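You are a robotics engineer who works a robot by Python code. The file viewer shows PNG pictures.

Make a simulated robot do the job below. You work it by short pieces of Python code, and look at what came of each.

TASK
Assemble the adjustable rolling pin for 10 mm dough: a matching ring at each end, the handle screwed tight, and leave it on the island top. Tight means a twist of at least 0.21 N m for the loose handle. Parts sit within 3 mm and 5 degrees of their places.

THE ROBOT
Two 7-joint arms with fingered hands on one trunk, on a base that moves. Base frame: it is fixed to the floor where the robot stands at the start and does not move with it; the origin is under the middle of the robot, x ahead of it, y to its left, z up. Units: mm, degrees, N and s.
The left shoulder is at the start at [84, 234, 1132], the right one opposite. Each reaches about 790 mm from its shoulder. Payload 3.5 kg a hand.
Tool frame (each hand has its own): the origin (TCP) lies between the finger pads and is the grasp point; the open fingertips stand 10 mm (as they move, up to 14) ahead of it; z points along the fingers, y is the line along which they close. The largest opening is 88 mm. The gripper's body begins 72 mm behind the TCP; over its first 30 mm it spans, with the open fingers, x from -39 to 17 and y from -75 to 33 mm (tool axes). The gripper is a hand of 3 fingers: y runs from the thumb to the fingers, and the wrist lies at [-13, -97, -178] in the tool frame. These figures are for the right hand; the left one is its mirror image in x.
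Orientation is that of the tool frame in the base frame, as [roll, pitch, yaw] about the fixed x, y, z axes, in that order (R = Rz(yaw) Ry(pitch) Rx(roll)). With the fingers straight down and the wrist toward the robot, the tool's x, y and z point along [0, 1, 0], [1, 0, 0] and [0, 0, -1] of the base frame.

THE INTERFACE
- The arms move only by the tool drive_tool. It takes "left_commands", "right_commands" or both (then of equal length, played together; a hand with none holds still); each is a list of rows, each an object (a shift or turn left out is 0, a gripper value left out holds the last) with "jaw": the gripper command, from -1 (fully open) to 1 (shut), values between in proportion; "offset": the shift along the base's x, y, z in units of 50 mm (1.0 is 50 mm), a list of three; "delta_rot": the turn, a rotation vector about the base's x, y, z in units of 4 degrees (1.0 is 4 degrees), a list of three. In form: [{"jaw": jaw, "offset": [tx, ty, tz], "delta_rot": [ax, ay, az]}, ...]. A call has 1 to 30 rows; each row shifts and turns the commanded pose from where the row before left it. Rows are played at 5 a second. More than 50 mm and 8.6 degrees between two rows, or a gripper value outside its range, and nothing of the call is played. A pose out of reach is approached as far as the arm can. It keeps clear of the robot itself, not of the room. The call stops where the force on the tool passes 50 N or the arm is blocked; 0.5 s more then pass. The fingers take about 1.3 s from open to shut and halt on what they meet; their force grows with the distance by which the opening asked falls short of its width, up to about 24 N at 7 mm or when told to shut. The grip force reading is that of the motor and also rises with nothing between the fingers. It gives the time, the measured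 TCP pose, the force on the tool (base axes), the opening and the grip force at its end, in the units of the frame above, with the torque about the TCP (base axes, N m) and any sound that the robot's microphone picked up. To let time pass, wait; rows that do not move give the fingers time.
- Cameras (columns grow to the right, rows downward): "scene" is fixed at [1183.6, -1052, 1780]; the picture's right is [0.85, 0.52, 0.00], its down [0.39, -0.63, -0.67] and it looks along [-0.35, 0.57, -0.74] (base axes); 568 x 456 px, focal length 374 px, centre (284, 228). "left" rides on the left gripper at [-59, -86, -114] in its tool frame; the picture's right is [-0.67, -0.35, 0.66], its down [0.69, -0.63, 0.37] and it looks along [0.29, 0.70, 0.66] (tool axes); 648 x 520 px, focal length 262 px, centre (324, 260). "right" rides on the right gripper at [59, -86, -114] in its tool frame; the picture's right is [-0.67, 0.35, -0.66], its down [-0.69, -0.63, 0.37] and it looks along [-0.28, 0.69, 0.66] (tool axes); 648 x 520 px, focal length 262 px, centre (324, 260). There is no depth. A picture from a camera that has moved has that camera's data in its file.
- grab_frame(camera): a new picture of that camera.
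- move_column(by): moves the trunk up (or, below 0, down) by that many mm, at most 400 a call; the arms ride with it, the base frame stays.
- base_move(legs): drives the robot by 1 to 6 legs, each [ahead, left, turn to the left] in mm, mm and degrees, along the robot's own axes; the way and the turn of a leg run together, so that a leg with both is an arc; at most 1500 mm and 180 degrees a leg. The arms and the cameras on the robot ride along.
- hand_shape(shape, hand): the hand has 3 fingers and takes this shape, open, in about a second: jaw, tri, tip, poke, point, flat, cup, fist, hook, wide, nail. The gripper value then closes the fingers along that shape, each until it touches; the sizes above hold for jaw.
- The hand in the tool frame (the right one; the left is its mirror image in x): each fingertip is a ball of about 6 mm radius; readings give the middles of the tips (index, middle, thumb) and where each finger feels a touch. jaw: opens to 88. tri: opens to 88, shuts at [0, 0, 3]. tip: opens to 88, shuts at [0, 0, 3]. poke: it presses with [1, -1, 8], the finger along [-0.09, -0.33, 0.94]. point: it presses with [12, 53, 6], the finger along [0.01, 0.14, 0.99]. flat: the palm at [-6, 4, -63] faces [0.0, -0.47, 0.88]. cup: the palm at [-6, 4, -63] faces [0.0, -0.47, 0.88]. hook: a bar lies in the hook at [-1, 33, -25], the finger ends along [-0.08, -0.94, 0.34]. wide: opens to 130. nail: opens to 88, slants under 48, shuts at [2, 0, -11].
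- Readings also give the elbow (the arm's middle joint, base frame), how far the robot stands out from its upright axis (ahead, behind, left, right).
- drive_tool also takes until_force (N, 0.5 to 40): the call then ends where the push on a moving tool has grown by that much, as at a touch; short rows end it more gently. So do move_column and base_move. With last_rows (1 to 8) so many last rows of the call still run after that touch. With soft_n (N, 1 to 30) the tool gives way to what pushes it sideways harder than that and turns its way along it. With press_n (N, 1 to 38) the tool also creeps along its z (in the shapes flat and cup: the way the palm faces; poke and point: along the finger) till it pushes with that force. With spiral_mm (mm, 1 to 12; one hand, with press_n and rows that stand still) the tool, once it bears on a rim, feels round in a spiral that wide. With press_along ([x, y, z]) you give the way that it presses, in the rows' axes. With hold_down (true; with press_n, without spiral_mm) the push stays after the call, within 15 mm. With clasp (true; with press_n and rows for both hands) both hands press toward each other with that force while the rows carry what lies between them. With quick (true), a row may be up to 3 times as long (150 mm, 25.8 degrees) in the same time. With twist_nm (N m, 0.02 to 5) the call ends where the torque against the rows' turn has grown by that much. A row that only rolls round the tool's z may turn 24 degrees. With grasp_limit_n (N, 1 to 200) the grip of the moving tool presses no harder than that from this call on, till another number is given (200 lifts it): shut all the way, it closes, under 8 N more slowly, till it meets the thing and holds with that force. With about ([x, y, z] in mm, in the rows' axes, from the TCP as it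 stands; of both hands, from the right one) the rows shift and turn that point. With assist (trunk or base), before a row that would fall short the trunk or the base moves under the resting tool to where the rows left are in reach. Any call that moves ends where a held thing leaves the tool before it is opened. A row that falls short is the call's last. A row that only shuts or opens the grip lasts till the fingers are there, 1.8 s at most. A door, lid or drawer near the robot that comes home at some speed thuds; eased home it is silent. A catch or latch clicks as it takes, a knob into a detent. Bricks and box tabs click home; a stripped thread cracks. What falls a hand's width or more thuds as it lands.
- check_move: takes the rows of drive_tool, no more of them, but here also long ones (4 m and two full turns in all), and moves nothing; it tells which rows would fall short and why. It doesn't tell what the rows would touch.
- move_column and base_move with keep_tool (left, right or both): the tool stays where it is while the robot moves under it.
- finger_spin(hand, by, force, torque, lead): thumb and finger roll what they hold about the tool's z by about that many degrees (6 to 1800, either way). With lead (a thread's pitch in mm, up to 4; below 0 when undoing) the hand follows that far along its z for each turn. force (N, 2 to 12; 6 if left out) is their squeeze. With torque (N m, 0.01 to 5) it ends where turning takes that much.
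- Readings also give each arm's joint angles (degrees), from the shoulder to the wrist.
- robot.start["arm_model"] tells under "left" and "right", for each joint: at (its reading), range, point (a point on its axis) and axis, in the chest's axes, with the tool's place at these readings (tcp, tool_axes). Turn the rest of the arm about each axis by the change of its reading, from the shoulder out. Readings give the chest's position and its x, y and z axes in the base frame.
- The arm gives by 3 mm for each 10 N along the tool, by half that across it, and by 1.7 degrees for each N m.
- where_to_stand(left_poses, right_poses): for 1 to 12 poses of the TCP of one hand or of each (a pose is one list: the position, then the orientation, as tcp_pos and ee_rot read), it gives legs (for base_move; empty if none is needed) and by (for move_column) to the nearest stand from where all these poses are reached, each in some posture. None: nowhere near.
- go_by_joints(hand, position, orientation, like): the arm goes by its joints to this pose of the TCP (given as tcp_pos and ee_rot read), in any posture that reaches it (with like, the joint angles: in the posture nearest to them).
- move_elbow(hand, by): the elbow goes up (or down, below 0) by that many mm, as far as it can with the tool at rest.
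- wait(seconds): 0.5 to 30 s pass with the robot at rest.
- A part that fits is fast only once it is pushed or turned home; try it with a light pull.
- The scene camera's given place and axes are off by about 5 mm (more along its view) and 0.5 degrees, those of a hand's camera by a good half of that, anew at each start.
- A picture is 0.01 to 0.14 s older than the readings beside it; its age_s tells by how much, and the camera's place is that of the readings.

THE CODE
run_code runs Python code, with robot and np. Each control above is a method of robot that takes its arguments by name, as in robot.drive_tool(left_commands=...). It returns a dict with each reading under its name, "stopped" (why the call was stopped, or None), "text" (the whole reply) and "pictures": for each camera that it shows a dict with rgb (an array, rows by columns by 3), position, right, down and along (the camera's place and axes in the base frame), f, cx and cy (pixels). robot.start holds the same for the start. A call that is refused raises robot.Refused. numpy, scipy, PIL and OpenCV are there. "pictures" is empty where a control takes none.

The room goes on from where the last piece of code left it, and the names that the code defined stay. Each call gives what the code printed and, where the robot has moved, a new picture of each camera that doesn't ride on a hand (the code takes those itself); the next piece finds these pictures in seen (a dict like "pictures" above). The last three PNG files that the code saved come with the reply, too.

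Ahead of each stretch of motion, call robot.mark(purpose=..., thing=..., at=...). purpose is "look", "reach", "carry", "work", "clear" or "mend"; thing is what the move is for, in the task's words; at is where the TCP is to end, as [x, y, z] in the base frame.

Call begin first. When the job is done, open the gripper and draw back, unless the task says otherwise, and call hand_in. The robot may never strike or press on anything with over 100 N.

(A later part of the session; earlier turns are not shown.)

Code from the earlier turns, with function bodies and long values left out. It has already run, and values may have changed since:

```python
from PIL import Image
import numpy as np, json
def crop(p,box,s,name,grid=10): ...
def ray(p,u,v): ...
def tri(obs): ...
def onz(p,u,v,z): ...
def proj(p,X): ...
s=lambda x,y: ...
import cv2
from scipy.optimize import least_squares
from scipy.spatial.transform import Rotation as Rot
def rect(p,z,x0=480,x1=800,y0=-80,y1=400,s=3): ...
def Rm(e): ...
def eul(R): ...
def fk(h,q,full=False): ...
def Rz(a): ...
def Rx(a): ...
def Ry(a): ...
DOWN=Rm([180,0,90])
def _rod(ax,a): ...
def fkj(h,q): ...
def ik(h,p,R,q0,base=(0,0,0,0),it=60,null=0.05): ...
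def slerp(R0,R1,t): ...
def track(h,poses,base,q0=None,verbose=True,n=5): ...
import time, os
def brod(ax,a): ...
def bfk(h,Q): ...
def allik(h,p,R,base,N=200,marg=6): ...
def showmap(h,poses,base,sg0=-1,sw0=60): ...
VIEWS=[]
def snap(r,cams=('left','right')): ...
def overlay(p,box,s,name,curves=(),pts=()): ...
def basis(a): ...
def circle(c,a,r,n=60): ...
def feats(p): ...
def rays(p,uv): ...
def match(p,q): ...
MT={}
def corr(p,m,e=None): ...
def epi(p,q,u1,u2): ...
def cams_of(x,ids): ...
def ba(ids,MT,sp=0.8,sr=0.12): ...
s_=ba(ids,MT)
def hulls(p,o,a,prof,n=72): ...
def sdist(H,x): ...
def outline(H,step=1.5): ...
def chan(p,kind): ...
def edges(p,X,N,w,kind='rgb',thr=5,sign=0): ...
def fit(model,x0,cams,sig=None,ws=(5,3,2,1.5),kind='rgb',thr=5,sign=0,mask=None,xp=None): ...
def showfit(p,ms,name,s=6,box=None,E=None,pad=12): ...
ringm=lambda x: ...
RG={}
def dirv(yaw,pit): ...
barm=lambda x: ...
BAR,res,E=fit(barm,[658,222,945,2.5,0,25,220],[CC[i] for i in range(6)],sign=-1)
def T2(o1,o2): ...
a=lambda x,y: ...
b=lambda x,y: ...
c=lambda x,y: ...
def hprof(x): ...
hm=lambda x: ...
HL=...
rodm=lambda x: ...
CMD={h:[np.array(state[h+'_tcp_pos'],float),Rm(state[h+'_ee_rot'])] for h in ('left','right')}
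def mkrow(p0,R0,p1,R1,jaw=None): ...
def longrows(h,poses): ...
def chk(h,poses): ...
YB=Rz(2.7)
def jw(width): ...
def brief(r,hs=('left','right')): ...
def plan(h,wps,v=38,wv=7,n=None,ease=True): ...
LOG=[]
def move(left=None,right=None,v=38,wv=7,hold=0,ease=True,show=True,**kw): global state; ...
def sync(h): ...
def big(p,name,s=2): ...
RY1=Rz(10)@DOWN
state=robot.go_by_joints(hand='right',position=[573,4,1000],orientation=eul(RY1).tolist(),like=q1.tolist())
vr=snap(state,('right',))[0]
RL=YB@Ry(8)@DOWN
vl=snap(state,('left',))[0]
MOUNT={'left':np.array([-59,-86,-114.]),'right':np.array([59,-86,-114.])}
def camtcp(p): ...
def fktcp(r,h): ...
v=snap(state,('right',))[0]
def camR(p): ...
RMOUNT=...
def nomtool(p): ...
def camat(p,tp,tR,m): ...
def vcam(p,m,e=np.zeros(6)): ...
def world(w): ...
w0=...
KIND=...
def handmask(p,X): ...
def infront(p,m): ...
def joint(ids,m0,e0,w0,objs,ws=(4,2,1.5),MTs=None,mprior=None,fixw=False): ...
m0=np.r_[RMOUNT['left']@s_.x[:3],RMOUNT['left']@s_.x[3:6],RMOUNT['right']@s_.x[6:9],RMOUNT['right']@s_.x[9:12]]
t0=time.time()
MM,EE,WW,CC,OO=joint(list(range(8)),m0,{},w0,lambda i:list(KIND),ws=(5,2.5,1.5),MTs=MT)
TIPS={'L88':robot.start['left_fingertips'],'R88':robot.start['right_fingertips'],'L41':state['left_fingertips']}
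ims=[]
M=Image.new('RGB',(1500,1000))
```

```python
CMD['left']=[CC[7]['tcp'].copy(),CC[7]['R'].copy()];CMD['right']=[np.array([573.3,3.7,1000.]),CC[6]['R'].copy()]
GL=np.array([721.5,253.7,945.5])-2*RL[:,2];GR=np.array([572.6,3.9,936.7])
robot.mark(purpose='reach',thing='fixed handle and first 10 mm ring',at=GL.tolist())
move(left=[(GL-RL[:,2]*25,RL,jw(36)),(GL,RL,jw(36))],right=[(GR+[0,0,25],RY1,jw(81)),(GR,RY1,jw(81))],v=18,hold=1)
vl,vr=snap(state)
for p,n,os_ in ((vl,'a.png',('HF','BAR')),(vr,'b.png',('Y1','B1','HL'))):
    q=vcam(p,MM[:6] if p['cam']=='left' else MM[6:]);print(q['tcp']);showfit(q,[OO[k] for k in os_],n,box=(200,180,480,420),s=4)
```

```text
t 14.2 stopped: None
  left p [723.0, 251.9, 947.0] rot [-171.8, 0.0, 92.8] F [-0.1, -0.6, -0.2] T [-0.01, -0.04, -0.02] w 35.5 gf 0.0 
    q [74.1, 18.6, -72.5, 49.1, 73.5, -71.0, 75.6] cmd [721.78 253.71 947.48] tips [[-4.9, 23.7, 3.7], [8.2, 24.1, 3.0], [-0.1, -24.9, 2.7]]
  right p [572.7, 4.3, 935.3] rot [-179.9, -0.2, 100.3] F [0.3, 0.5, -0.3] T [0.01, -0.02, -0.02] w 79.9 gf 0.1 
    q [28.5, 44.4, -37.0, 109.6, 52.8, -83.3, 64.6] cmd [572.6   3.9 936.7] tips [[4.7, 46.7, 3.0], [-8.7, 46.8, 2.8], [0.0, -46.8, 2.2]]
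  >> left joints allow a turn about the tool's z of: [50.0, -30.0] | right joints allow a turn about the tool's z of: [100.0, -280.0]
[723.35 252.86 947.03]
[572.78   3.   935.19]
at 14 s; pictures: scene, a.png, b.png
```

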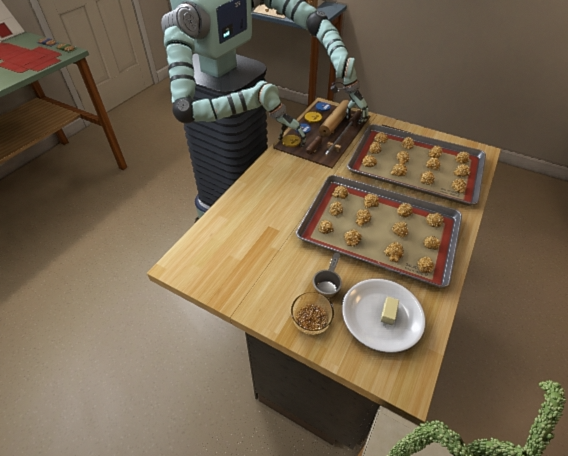

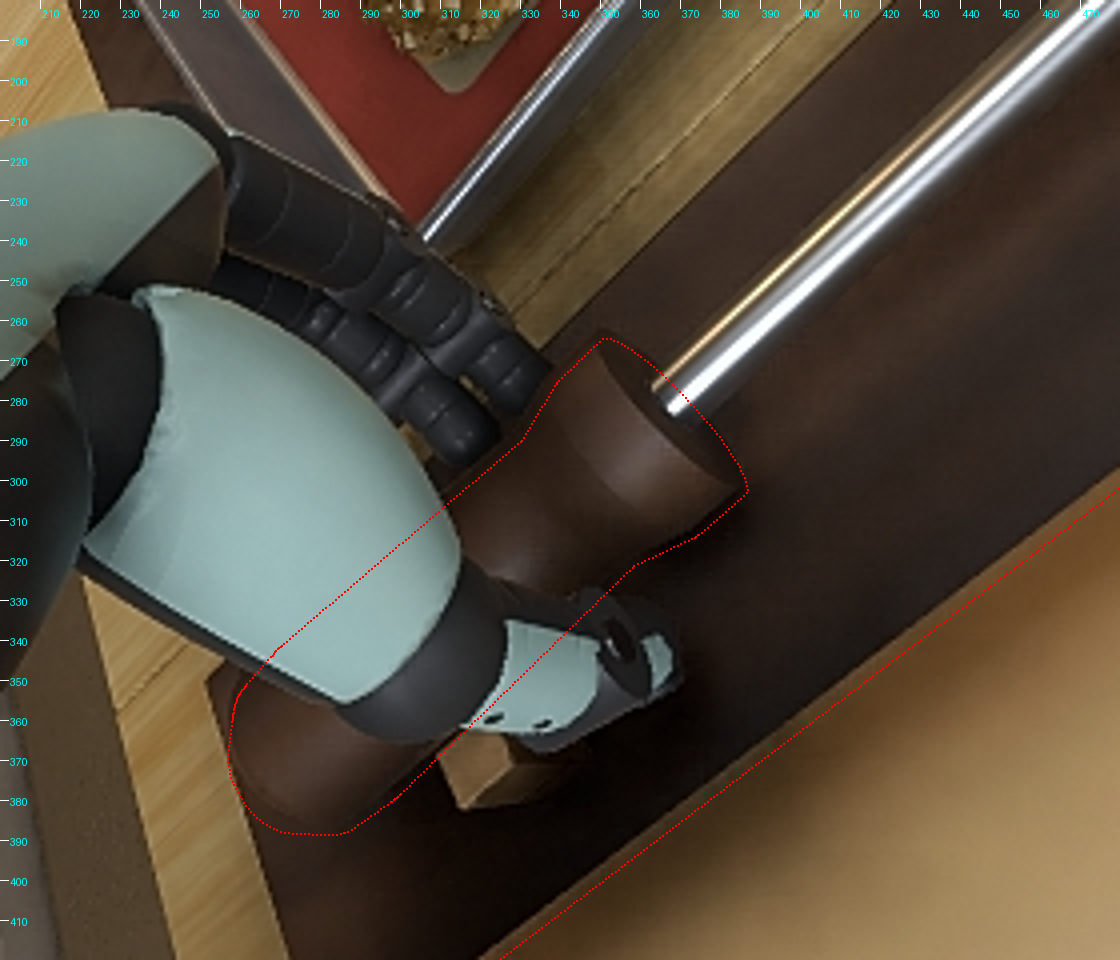

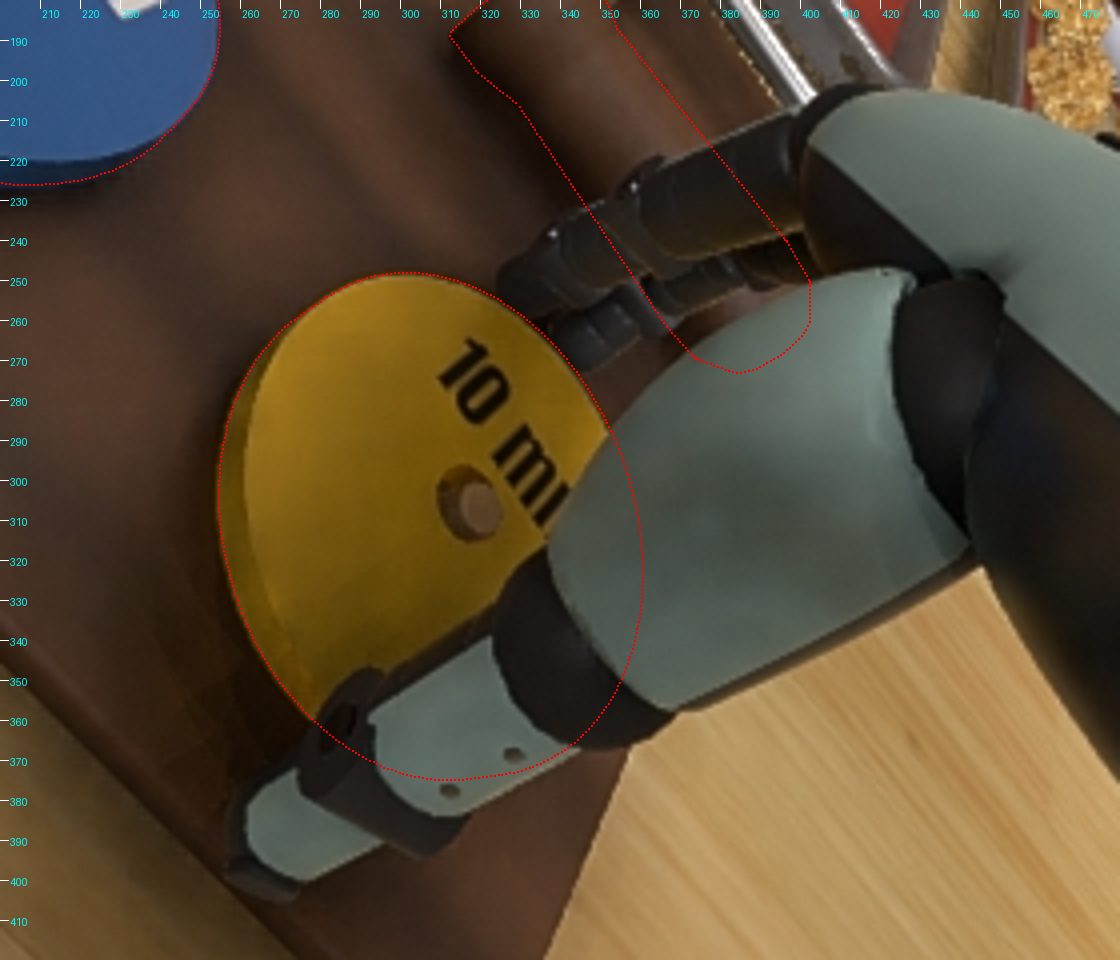

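```python
def toolcam(p): return camat(p,np.zeros(3),np.eye(3),MM[:6] if p['cam']=='left' else MM[6:])
def polymask(poly,flip=False):
    poly=np.array(poly,'f4')
    return lambda p,X: np.array([cv2.pointPolygonTest(poly,(float(648-a if flip else a),float(b)),False)<0 for a,b in X],bool)
def tilt(a,b,base=(0,0,1)): return Rot.from_rotvec(np.radians([a,b,0])).apply(base)
ringt=lambda x:(x[:3],tilt(x[3],x[4]),[(-3.5,35),(3.5,35)])
RMASK=polymask([(648,225),(420,195),(352,278),(330,312),(315,332),(283,342),(268,358),(245,400),(320,420),(540,520),(648,520)])
x,res,E=fit(ringt,[-1,0,0,0,0],[toolcam(vr)],sig=[5,5,5,.2,.2],kind='yel',sign=-1,thr=3,mask=RMASK);print('ring in tool',x,res)
q=vcam(vl,MM[:6]);o=q['R'].T@(np.array(OO['HF'][0])-q['tcp']);print('face in left tool',o,q['R'].T@OO['HF'][1])
ht=lambda x:(x[:3],Rot.from_rotvec(np.radians([0,x[3],x[4]])).apply([1,0,0]),hprof(WW[24:28]))
LMASK=polymask([(200,200),(335,260),(338,275),(318,300),(320,322),(350,325),(375,345),(340,372),(290,370),(200,330)])
x,res,E=fit(ht,[*o,0,0],[toolcam(vl)],sig=[3,3,3,.3,.3],kind='log',thr=2,mask=LMASK,ws=(3,2,1.5));print('handle in tool',x,res)
showfit(toolcam(vl),[ht(x)],'a.png',E=E[0],s=8)
```

```text
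ring in tool [ 0.57  0.11  0.54 -0.02 -0.02] [0.09]
face in left tool [-22.44  -1.46   1.76] [ 1.   -0.   -0.01]
handle in tool [-23.15  -1.07  -0.1    0.06   0.3 ] [0.2]
at 14 s; pictures: a.png
```

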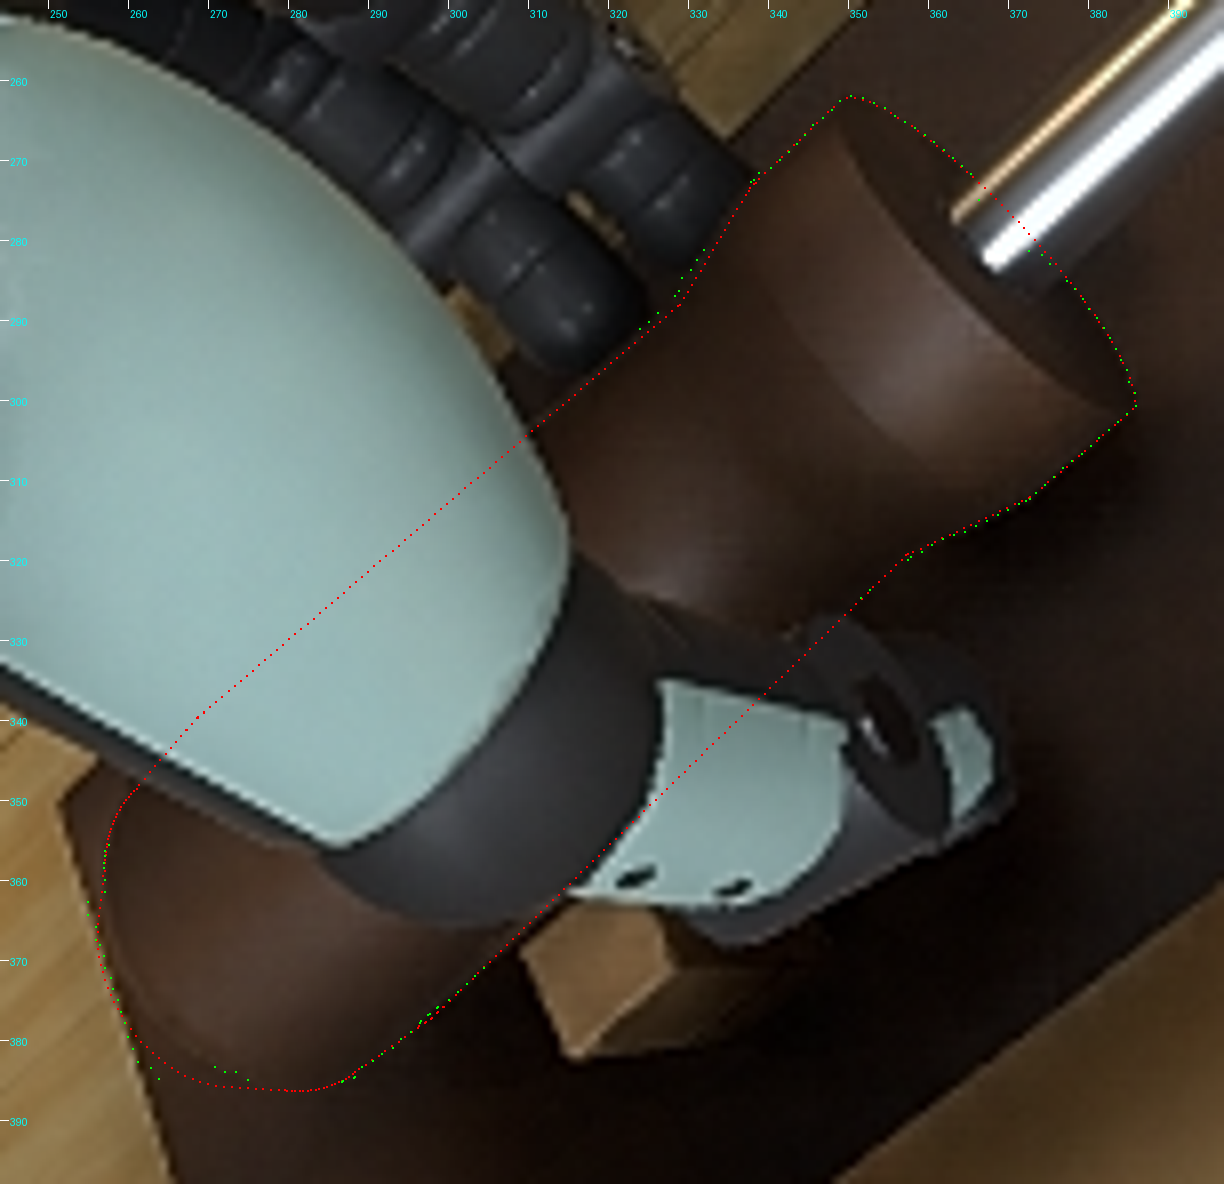

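```python
robot.mark(purpose='reach',thing='first 10 mm ring',at=GR.tolist())
move(right=[(CMD['right'][0]+[0,1,.7],RY1,jw(55))],hold=3,grasp_limit_n=10)
robot.mark(purpose='reach',thing='fixed handle with the rod',at=GL.tolist())
move(left=[(CMD['left'][0]+[-1,0,0],RL,1)],hold=3,grasp_limit_n=200)
```

```text
t 15.9 stopped: None
  right p [572.4, 4.6, 935.8] rot [-179.9, -0.2, 100.3] F [0.6, -1.5, -0.6] T [-0.04, -0.02, -0.02] w 63.7 gf 9.8 
    q [28.6, 44.3, -37.0, 109.7, 52.8, -83.6, 64.9] cmd [572.6   4.9 937.4] tips [[5.3, 36.8, 2.9], [-9.5, 37.6, 3.9], [-0.2, -38.2, 2.6]]
  >> left_mean force: [-0.04, -0.13, -0.22] | right_mean force: [-0.28, -0.27, -0.04] | right_touch: [[5.5, 33.0, 3.3], [-9.7, 33.2, 2.3], [-0.7, -33.6, 2.3]] | right joints allow a turn about the tool's z of: [100.0, -280.0]
t 18.2 stopped: None
  left p [722.1, 253.0, 946.9] rot [-171.7, -0.1, 92.7] F [3.9, 0.5, 0.1] T [0.04, -0.03, 0.13] w 19.5 gf 23.8 
    q [74.0, 18.9, -72.5, 49.8, 73.4, -71.3, 76.0] cmd [720.78 253.71 947.48] tips [[-8.8, 16.0, 4.3], [8.6, 16.7, 4.0], [-1.8, -18.2, 3.2]]
  >> left_mean force: [0.81, 0.68, 0.09] | left_touch: [[-9.3, 13.1, 4.0], [9.3, 13.2, 3.2], [-2.0, -16.2, 3.0]] | right_mean force: [-0.05, -1.26, -0.12] | right_touch: [[5.2, 32.7, 2.5], [-9.2, 33.1, 3.0], [0.2, -33.5, 3.3]] | left joints allow a turn about the tool's z of: [50.0, -30.0]
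at 18 s; pictures: scene
```

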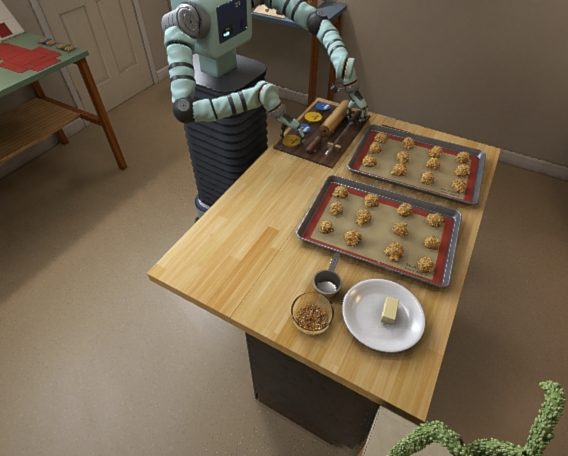

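```python
vl0,vr0=snap(state)
robot.mark(purpose='carry',thing='rod and first 10 mm ring',at=[720,254,990])
move(left=[(CMD['left'][0]+[0,0,42],RL)],right=[(CMD['right'][0]+[0,0,42],RY1)],v=8,hold=2)
vl,vr=snap(state);big(vl,'a.png');big(vr,'b.png')
x,res,E=fit(ringt,[-1,0,1,0,0],[toolcam(vr)],sig=[5,5,5,5,5],kind='yel',sign=-1,thr=3,mask=RMASK);print('ring in tool',x,res)
```

```text
t 20.3 stopped: None
  left p [719.2, 254.4, 988.6] rot [-171.7, -0.2, 92.3] F [-0.6, 0.9, -2.3] T [0.01, 0.01, -0.02] w 19.2 gf 24.2 
    q [76.5, 22.5, -70.4, 56.0, 76.8, -77.7, 78.5] cmd [720.78 253.71 989.48] tips [[-1.1, 16.3, 3.1], [8.2, 15.3, 3.1], [2.2, -19.1, 2.6]]
  right p [573.1, 4.9, 979.0] rot [-179.9, -0.2, 100.3] F [0.5, -0.1, -0.8] T [0.0, -0.04, 0.01] w 63.3 gf 10.3 
    q [31.9, 46.4, -34.9, 113.9, 59.9, -90.8, 68.6] cmd [572.6   4.9 979.4] tips [[5.3, 36.8, 2.9], [-8.8, 38.0, 3.1], [-0.2, -38.2, 2.6]]
  >> left_mean force: [0.17, 0.38, -1.76] | left_touch: [[-0.6, 13.1, 3.3], [9.0, 13.1, 3.0], [2.9, -16.2, 3.0]] | right_mean force: [-0.07, -0.56, -0.49] | right_touch: [[5.6, 33.3, 2.7], [-9.5, 32.6, 3.1], [0.2, -34.0, 2.9]] | left joints allow a turn about the tool's z of: [60.0, -40.0] | right joints allow a turn about the tool's z of: [90.0, -280.0]
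ring in tool [0.15 0.4  0.55 0.67 1.25] [0.09]
at 20 s; pictures: scene, a.png, b.png
```

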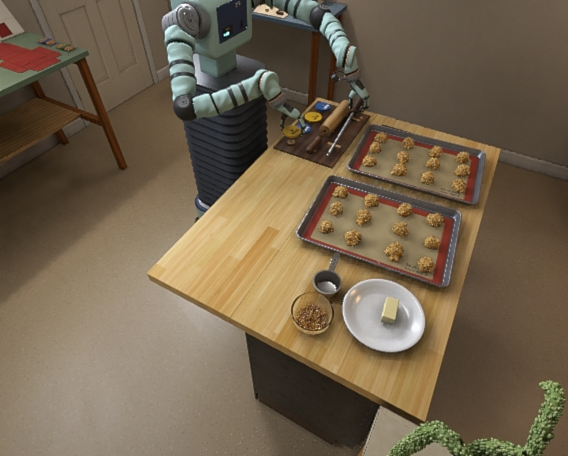

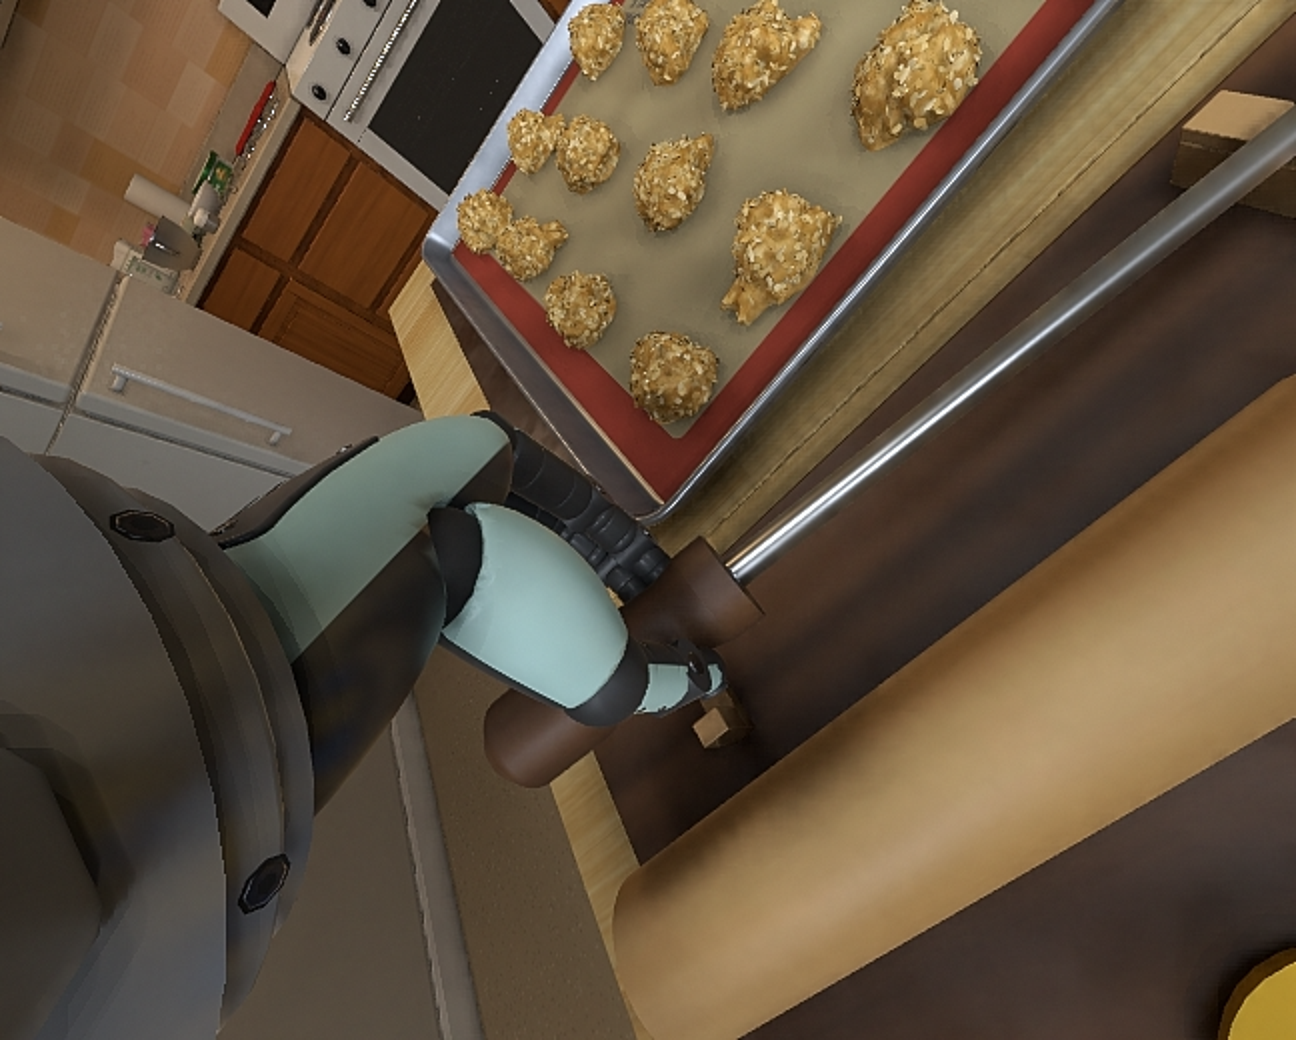

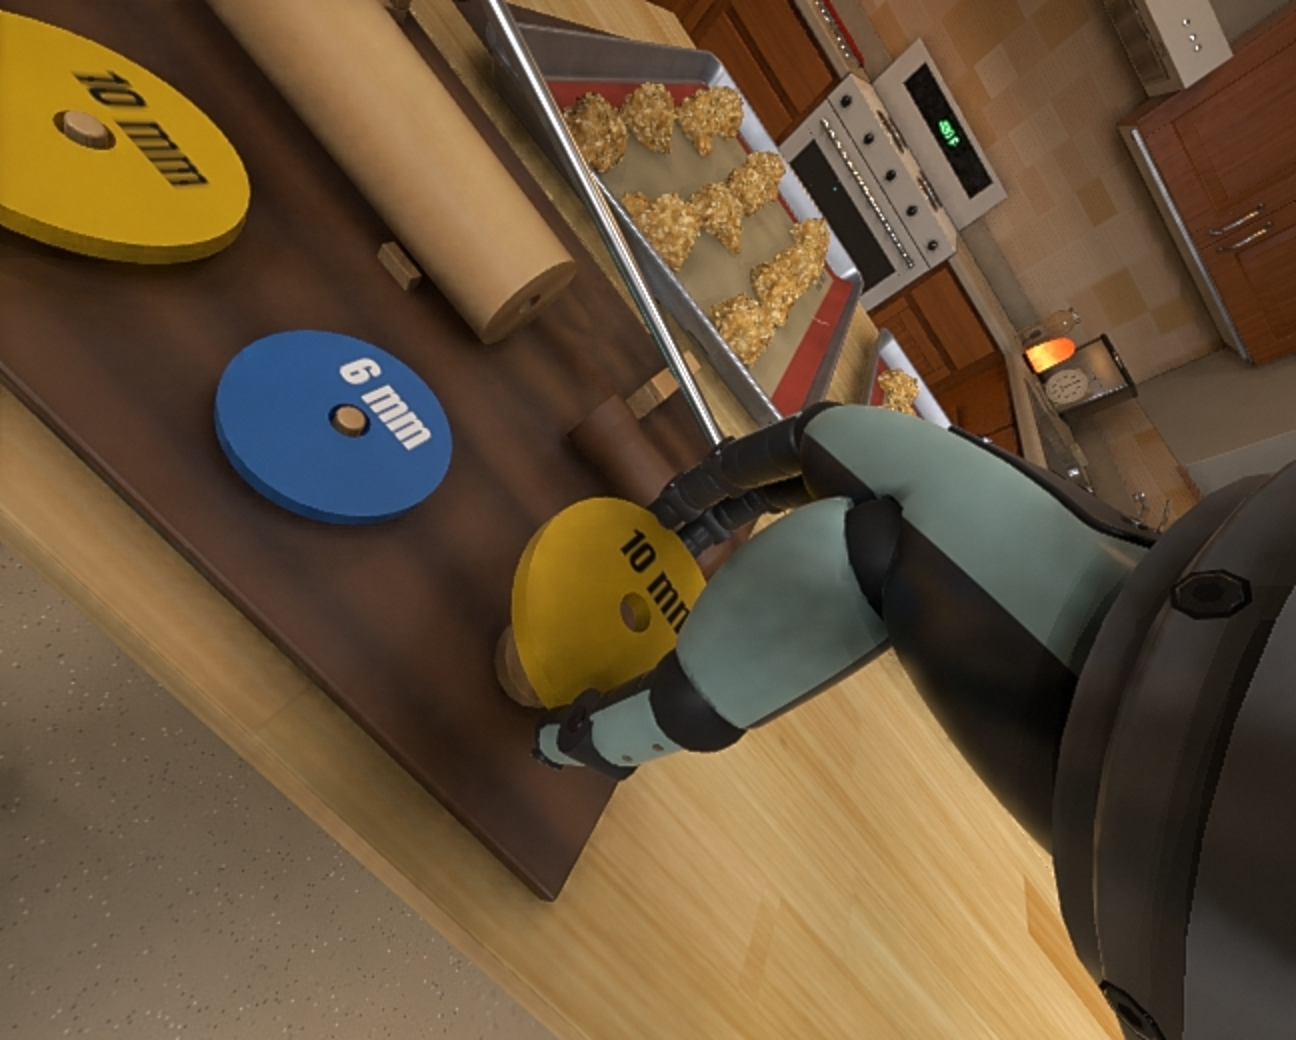

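```python
crop(vr,(290,150,380,240),10,'a.png');crop(vl,(230,240,420,410),7,'b.png')
ql,qr=vcam(vl,MM[:6]),vcam(vr,MM[6:])
def plane(p,a,b):
    o,d1=ray(p,*a);_,d2=ray(p,*b);n=np.cross(d1,d2);n/=np.linalg.norm(n);return n,n@o
n1,d1=plane(ql,(368,286),(640,68));n2,d2=plane(qr,(249,2),(357,218))
for y in (230,55,0):
    print(np.linalg.solve(np.array([n1,n2,[0,1,0]]),[d1,d2,y]))
print(n1,n2)
for r_ in LOG[-4:]: print(r_['left_wrist_force'],r_['left_wrist_torque'],r_.get('left_mean force'))
crop(seen['scene'],(300,70,390,170),10,'c.png')
```

```text
[720.4  230.   984.22]
[734.05  55.   945.62]
[738.34   0.   933.48]
[-0.9   0.03 -0.44] [-0.49  0.15 -0.86]
[-0.1, -0.6, -0.2] [-0.01, -0.04, -0.02] None
[-0.1, 0.9, 0.2] [-0.03, -0.02, 0.0] [-0.04, -0.13, -0.22]
[3.9, 0.5, 0.1] [0.04, -0.03, 0.13] [0.81, 0.68, 0.09]
[-0.6, 0.9, -2.3] [0.01, 0.01, -0.02] [0.17, 0.38, -1.76]
at 20 s; pictures: a.png, b.png, c.png
```

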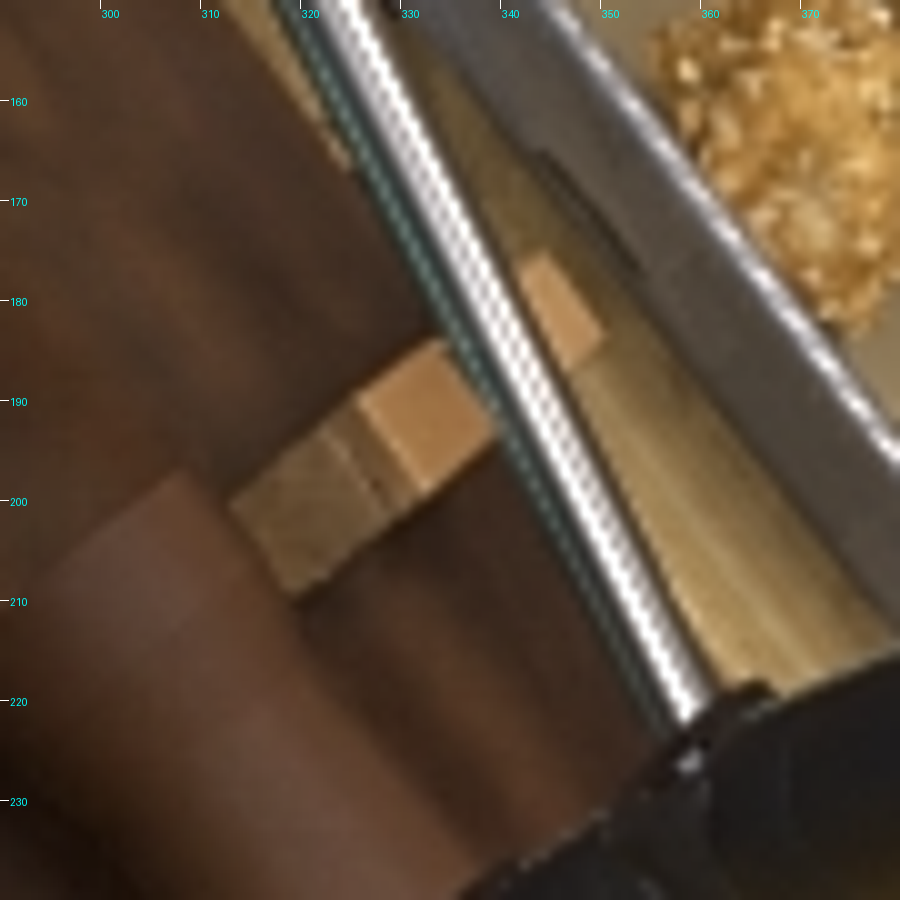

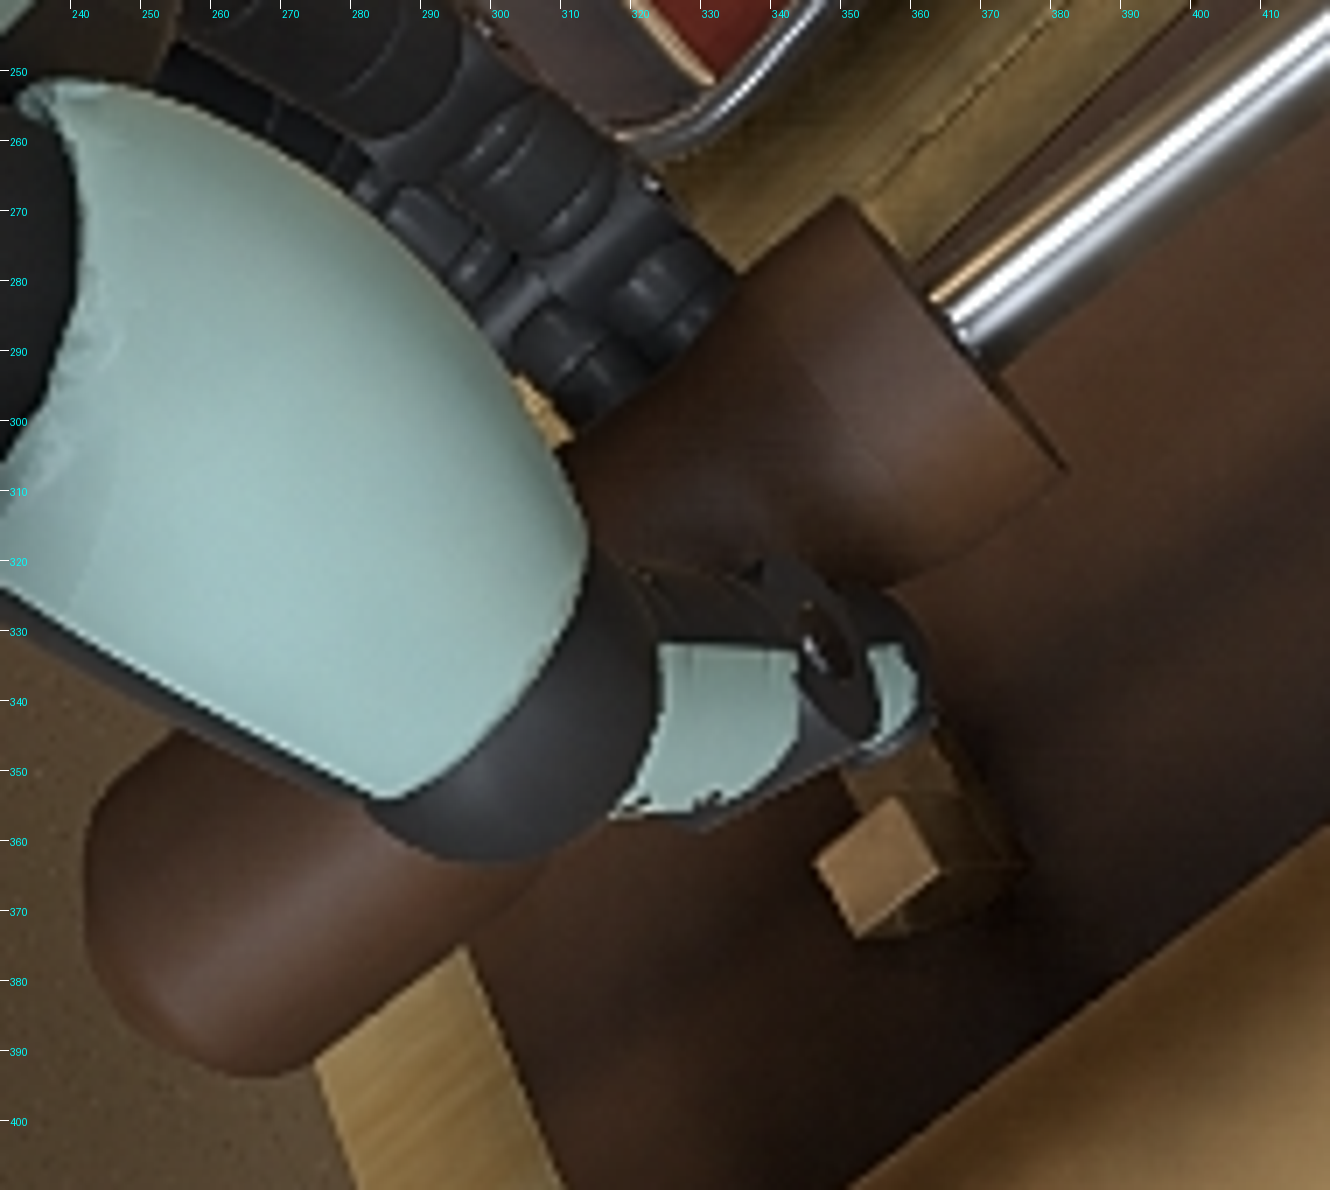

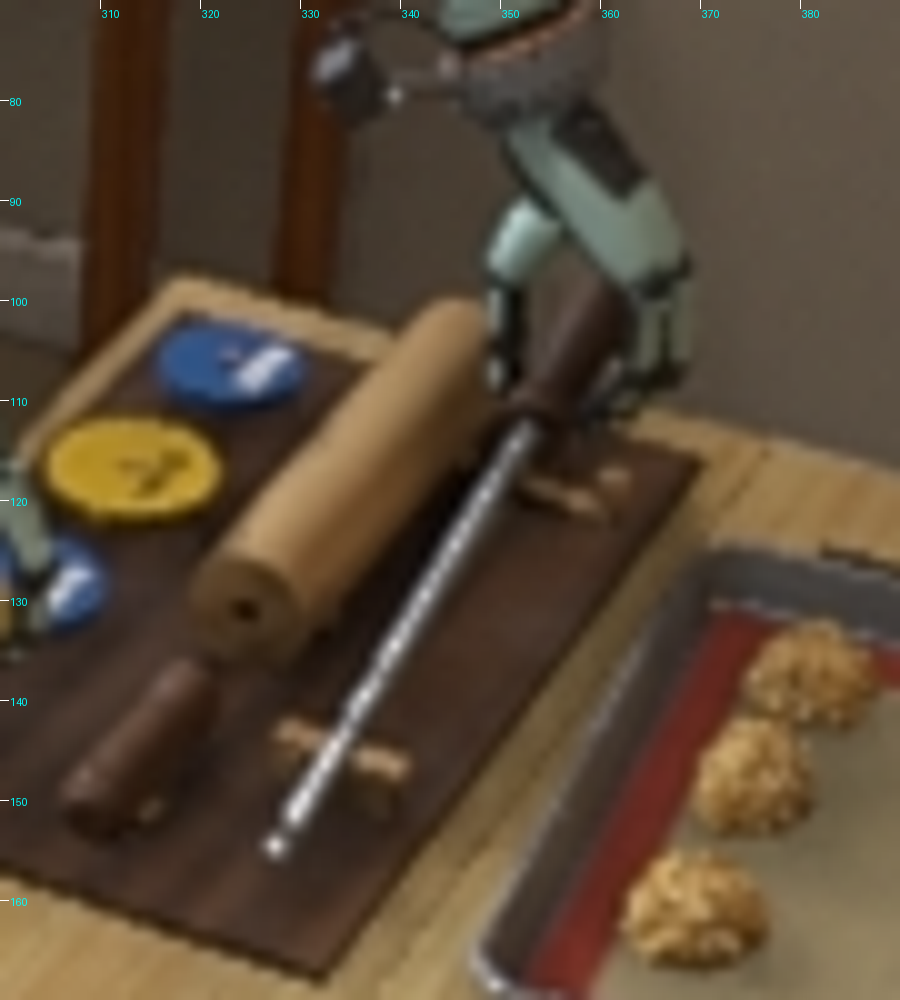

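```python
C0=np.array(state['chest position']);CA=np.array(state['chest axes']).T
W=(728,325)
RP=[(f'tip r{r_} a{a_}',(737,18,946),Ry(-r_)@Rx(a_)@DOWN) for r_,a_ in ((0,45),(20,45),(20,20))]+[(f'top y{y} a{a_}',(*W,1229),Rz(y)@Rx(a_)@DOWN) for y,a_ in ((10,-20),(35,-20),(35,-40),(35,0))]+[('Y1 t20',(573,4,936),Rz(10)@Rx(20)@DOWN),('ring top',(*W,1275),Rz(20)@Rx(20)@DOWN),('ring bot',(*W,1030),Rz(20)@Rx(27)@DOWN),('barrel',(655,222,950),YB@DOWN)]+[(f'btop {y}',(*W,1400),Rz(y)@Rx(90)@DOWN) for y in (-15,0,15)]+[(f'bseat {y}',(*W,1140),Rz(y)@Rx(90)@DOWN) for y in (-15,0,15)]+[('Y2',(563,195,936),Rz(30)@DOWN),('handle',(663,5,940),Rx(55)@DOWN)]+[(f'spin {y}',(*W,1325),Rz(y)@DOWN) for y in (-30,0,30,60,90)]+[(f'spin35 {y}',(*W,1325),Rz(y)@Rx(-35)@DOWN) for y in (0,30,60,90,120,150)]+[('lay',(650,-280,950),DOWN)]
LP=[('now',CMD['left'][0],RL),('mid',(728,300,1020),Rx(-45)@RL)]+[(f'stand {y}',(*W,990),Rz(y)@Rx(-90)@DOWN) for y in (-8,10,25)]
for B in [(120,60,0,0)]:
    print(B);showmap('right',RP,B);showmap('left',LP,B)
```

```text
(120, 60, 0, 0)
tip r0 a45   |..###.......######. |#.##.#############. [ 23.  49. -25.  86.  97. -45.  31.] sw63
tip r20 a45  |###...############. |##################. [ 15.  46. -23.  88. 106. -26.  -5.] sw61
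tip r20 a20  |............#####.. |###############.... [ 17.  48. -27. 103.  38. -40.  57.] sw61
top y10 a-20 |...######..######## |...###############. [  89.    4.  -42.   73.   87. -148.  102.] sw60
top y35 a-20 |...####.....####### |...################ [  85.   13.  -43.   84.   83. -125.   70.] sw62
top y35 a-40 |....#####....###### |....##############. [  85.    6.  -46.   84.   72. -138.   68.] sw62
top y35 a0   |.####.....########. |.################## [  83.   19.  -39.   83.   90. -111.   68.] sw59
Y1 t20       |........#####..##.. |##.##############.. [ -5.  50. -10. 124.  69. -67.  44.] sw60
ring top     |.###...###########. |.################.. [  87.   26.  -41.   85.   97. -100.   86.] sw64
ring bot     |......############. |##################. [ 58.  24. -52.  88.  68. -67.  72.] sw60
barrel       |##...###......##### |################### [  47.   28.  -60.  109.   53. -108.  107.] sw60
btop -15     |.................## |.#########..######. [ 72.  33. -37. 111.  42. -65. 157.] sw60
btop 0       |...#########.#####. |##################. [ 71.  36. -35. 104.  60. -45. 130.] sw59
btop 15      |##################. |###..#############. [ 71.  34. -32.  92.  98. -41.  90.] sw55
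bseat -15    |......############. |########.#########. [ 43.  28. -52. 105.  -9. -37. 166.] sw55
bseat 0      |##################. |##################. [ 46.  32. -51.  98.  13. -13. 137.] sw60
bseat 15     |..######.#########. |#########.########. [ 49.  31. -48.  87. 131. -20.  25.] sw60
Y2           |#####.............. |##################. [ 36.  42. -62. 128.  47. -90.  79.] sw62
handle       |.####.....########. |############.#####. [  5.  46. -13.  95. 108. -48.  21.] sw59
spin -30     |............####.## |.........####.##### [ 110.    9.  -51.   55.  119. -157.  152.] sw80
spin 0       |......#...######### |......##.##.####### [  98.   11.  -34.   70.   99. -145.  115.] sw60
spin 30      |.#####.....######.. |..###############.. [  95.   16.  -33.   73.   98. -123.   75.] sw57
spin 60      |###...############# |.##############...# [  95.   18.  -32.   66.  109. -112.   38.] sw55
spin 90      |.##..############## |.###.#######....### [ 101.   17.  -35.   46.  131. -114.    2.] sw58
spin35 0     |.........##........ |.........#########. [ 112.   -3.  -48.   42.   98. -156.  101.] sw77
spin35 30    |...######.......### |....############### [  97.    4.  -35.   72.   83. -148.   73.] sw59
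spin35 60    |..####...###....... |..################# [  92.   15.  -36.   86.   84. -120.   38.] sw61
spin35 90    |.##....############ |.####.###########.. [ 89.  24. -36.  86.  97. -97.   0.] sw60
spin35 120   |.#..############### |.############...### [ 91.  26. -37.  73. 124. -94. -39.] sw60
spin35 150   |....############### |..#######.....##### [  99.   20.  -40.   44.  156. -118.  -67.] sw61
lay          |#.....#####....##.. |#################.. [  3.  56.  10.  86.  80. -71.  11.] sw58
now          |.#...##...#######.# |.################## [  60.   18.  -55.   86.   67. -110.  104.] sw59
mid          |....##############. |##################. [ 42.  39. -42.  98.  72. -58.  81.] sw59
stand -8     |##################. |########..########. [ 28.  32. -37.  73. 158. -40.  -9.] sw54
stand 10     |......############. |##################. [  24.   37.  -46.   88. -143.  -12.  -79.] sw60
stand 25     |..###############.. |.################.. [  24.   36.  -53.   95.  -64.  -29. -149.] sw60
at 20 s; pictures: none, as the robot has not moved
```

```python
robot.mark(purpose='mend',thing='first 10 mm ring back on its peg, rod lowered',at=[572.6,4.9,937.4])
move(left=[(CMD['left'][0]+[0,0,-34],RL)],right=[(CMD['right'][0]+[0,0,-30],RY1),(CMD['right'][0]+[0,0,-42],RY1)],v=8,hold=1)
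move(right=[(CMD['right'][0],RY1,jw(82))],hold=1)
vr=snap(state,('right',))[0]
x,res,E=fit(ringt,[0,0,1,0,0],[toolcam(vr)],sig=[5,5,5,5,5],kind='yel',sign=-1,thr=3,mask=RMASK);print('ring in tool',x,res)
big(vr,'a.png')
```

```text
t 22.5 stopped: None
  left p [720.8, 251.2, 955.1] rot [-171.7, -0.1, 92.4] F [-0.5, 0.1, -1.2] T [-0.06, -0.02, -0.08] w 18.7 gf 24.1 
    q [75.1, 20.0, -73.2, 51.3, 75.0, -71.9, 76.4] cmd [720.78 253.71 955.48] tips [[-1.1, 16.3, 3.1], [8.2, 15.3, 3.1], [2.3, -19.4, 2.3]]
  right p [572.5, 4.3, 938.2] rot [-179.9, -0.2, 100.3] F [0.0, -0.6, 0.4] T [0.05, -0.02, 0.01] w 62.0 gf 10.0 
    q [28.7, 44.4, -36.8, 110.2, 53.3, -84.1, 65.1] cmd [572.6   4.9 937.4] tips [[5.3, 36.8, 2.9], [-10.1, 37.0, 3.5], [-1.4, -38.7, 2.4]]
  >> left_touch: [[-0.7, 13.5, 3.0], [8.6, 12.8, 3.0], [2.2, -15.6, 2.5]] | right_touch: [[4.7, 34.1, 3.0], [-8.2, 34.7, 0.0], [-0.3, -34.3, 1.6]] | left joints allow a turn about the tool's z of: [50.0, -30.0] | right joints allow a turn about the tool's z of: [100.0, -280.0]
t 24.0 stopped: None
  right p [572.9, 5.2, 938.6] rot [-179.9, -0.2, 100.3] F [0.1, 0.0, 0.7] T [-0.02, 0.0, -0.02] w 79.0 gf 0.2 
    q [28.7, 44.4, -36.8, 110.2, 53.2, -84.2, 65.2] cmd [572.6   4.9 937.4] tips [[5.2, 47.0, 3.0], [-9.8, 47.5, 3.2], [0.0, -47.4, 2.1]]
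  >> left_mean force: [-0.27, -0.25, -1.53] | left_touch: [[-1.0, 13.1, 3.2], [8.1, 13.5, 2.8], [1.6, -16.3, 2.7]] | right_mean force: [-0.03, -0.48, 0.13] | right joints allow a turn about the tool's z of: [100.0, -280.0]
ring in tool [-1.6   0.83  2.23  0.09  0.05] [0.08]
at 24 s; pictures: scene, a.png
```

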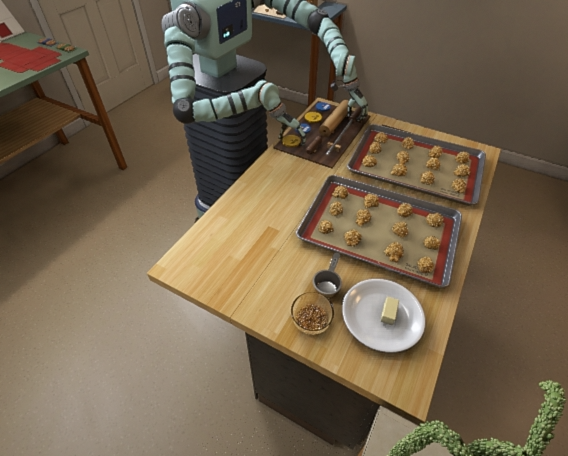

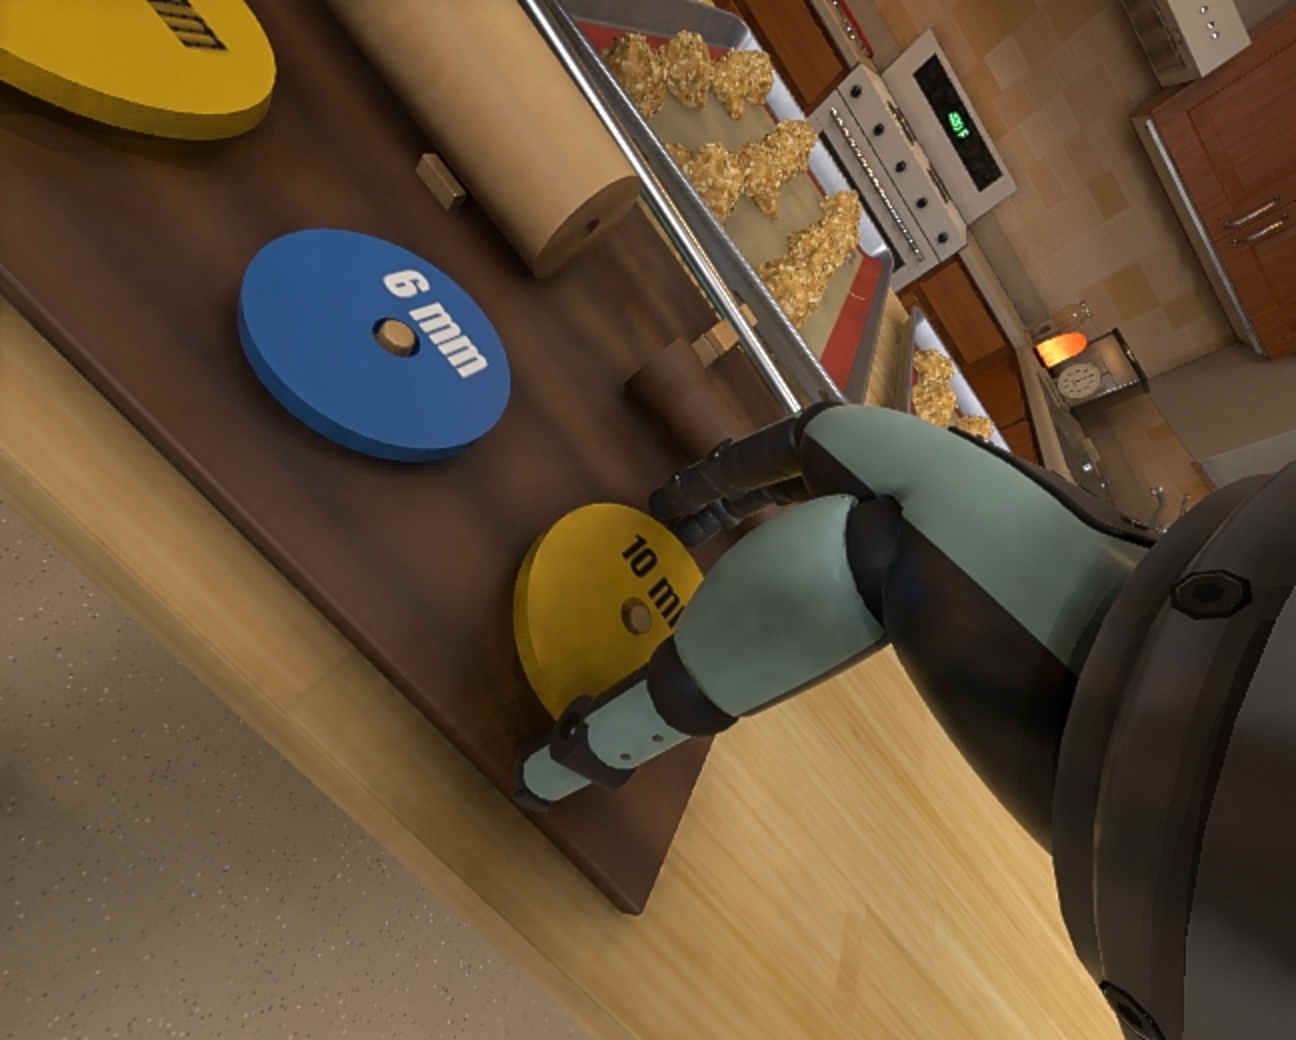

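```python
RT=YB@Ry(-20)@Rx(35)@DOWN;GT=np.array([733,15,945.])
pre=GT-62*RT[:,2]
robot.mark(purpose='reach',thing='far end of the rod',at=GT.tolist())
move(right=[(CMD['right'][0]+[0,0,28],RY1,jw(82)),(pre-[120,60,0],RT,jw(82))],v=25)
state=robot.base_move(legs=[[120,60,0]],keep_tool='left');brief(state);print(state['robot x, y, heading'],state['chest position'])
sync('left');sync('right');C0=np.array(state['chest position']);CA=np.array(state['chest axes']).T
vl,vr=snap(state);big(vl,'a.png');big(vr,'b.png')
```

```text
t 26.6 stopped: None
  right p [598.8, -81.6, 992.4] rot [156.2, -32.6, 106.3] F [0.3, 0.0, -0.2] T [0.03, -0.02, 0.0] w 79.0 gf 0.0 
    q [11.3, 56.3, -17.5, 100.7, 88.1, -31.0, 17.7] cmd [597.32 -81.34 992.72] tips [[5.2, 47.0, 3.0], [-9.8, 47.5, 3.2], [0.0, -47.4, 2.1]]
  >> left_touch: [[-0.8, 13.3, 3.7], [9.2, 12.9, 3.4], [2.0, -15.6, 2.7]] | right joints allow a turn about the tool's z of: [0.0, 0.0]
t 30.0 stopped: None
  left p [718.7, 252.8, 956.7] rot [-171.6, -0.1, 92.6] F [-0.6, -1.2, -1.7] T [-0.03, -0.01, -0.11] w 19.1 gf 24.0 
    q [73.1, 24.2, -78.2, 84.6, 72.8, -90.5, 110.7] cmd [720.78 253.71 955.48] tips [[-1.1, 16.3, 3.1], [9.9, 16.4, 2.9], [2.0, -19.8, 2.9]]
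  right p [717.2, -20.8, 992.6] rot [156.2, -32.6, 106.3] F [-0.6, 0.4, 0.0] T [-0.03, -0.01, 0.02] w 79.0 gf 0.0 
    q [11.3, 56.2, -17.5, 100.7, 88.0, -31.0, 17.8] cmd [597.32 -81.34 992.72] tips [[5.2, 47.0, 3.0], [-9.8, 47.5, 3.2], [0.0, -47.4, 2.1]]
  >> left_touch: [[-1.2, 13.5, 2.6], [8.9, 12.6, 3.2], [2.1, -16.1, 2.7]]
[216.4, 259.5, -0.3] [200.3, 261.8, 1273.5]
at 30 s; pictures: scene, a.png, b.png
```

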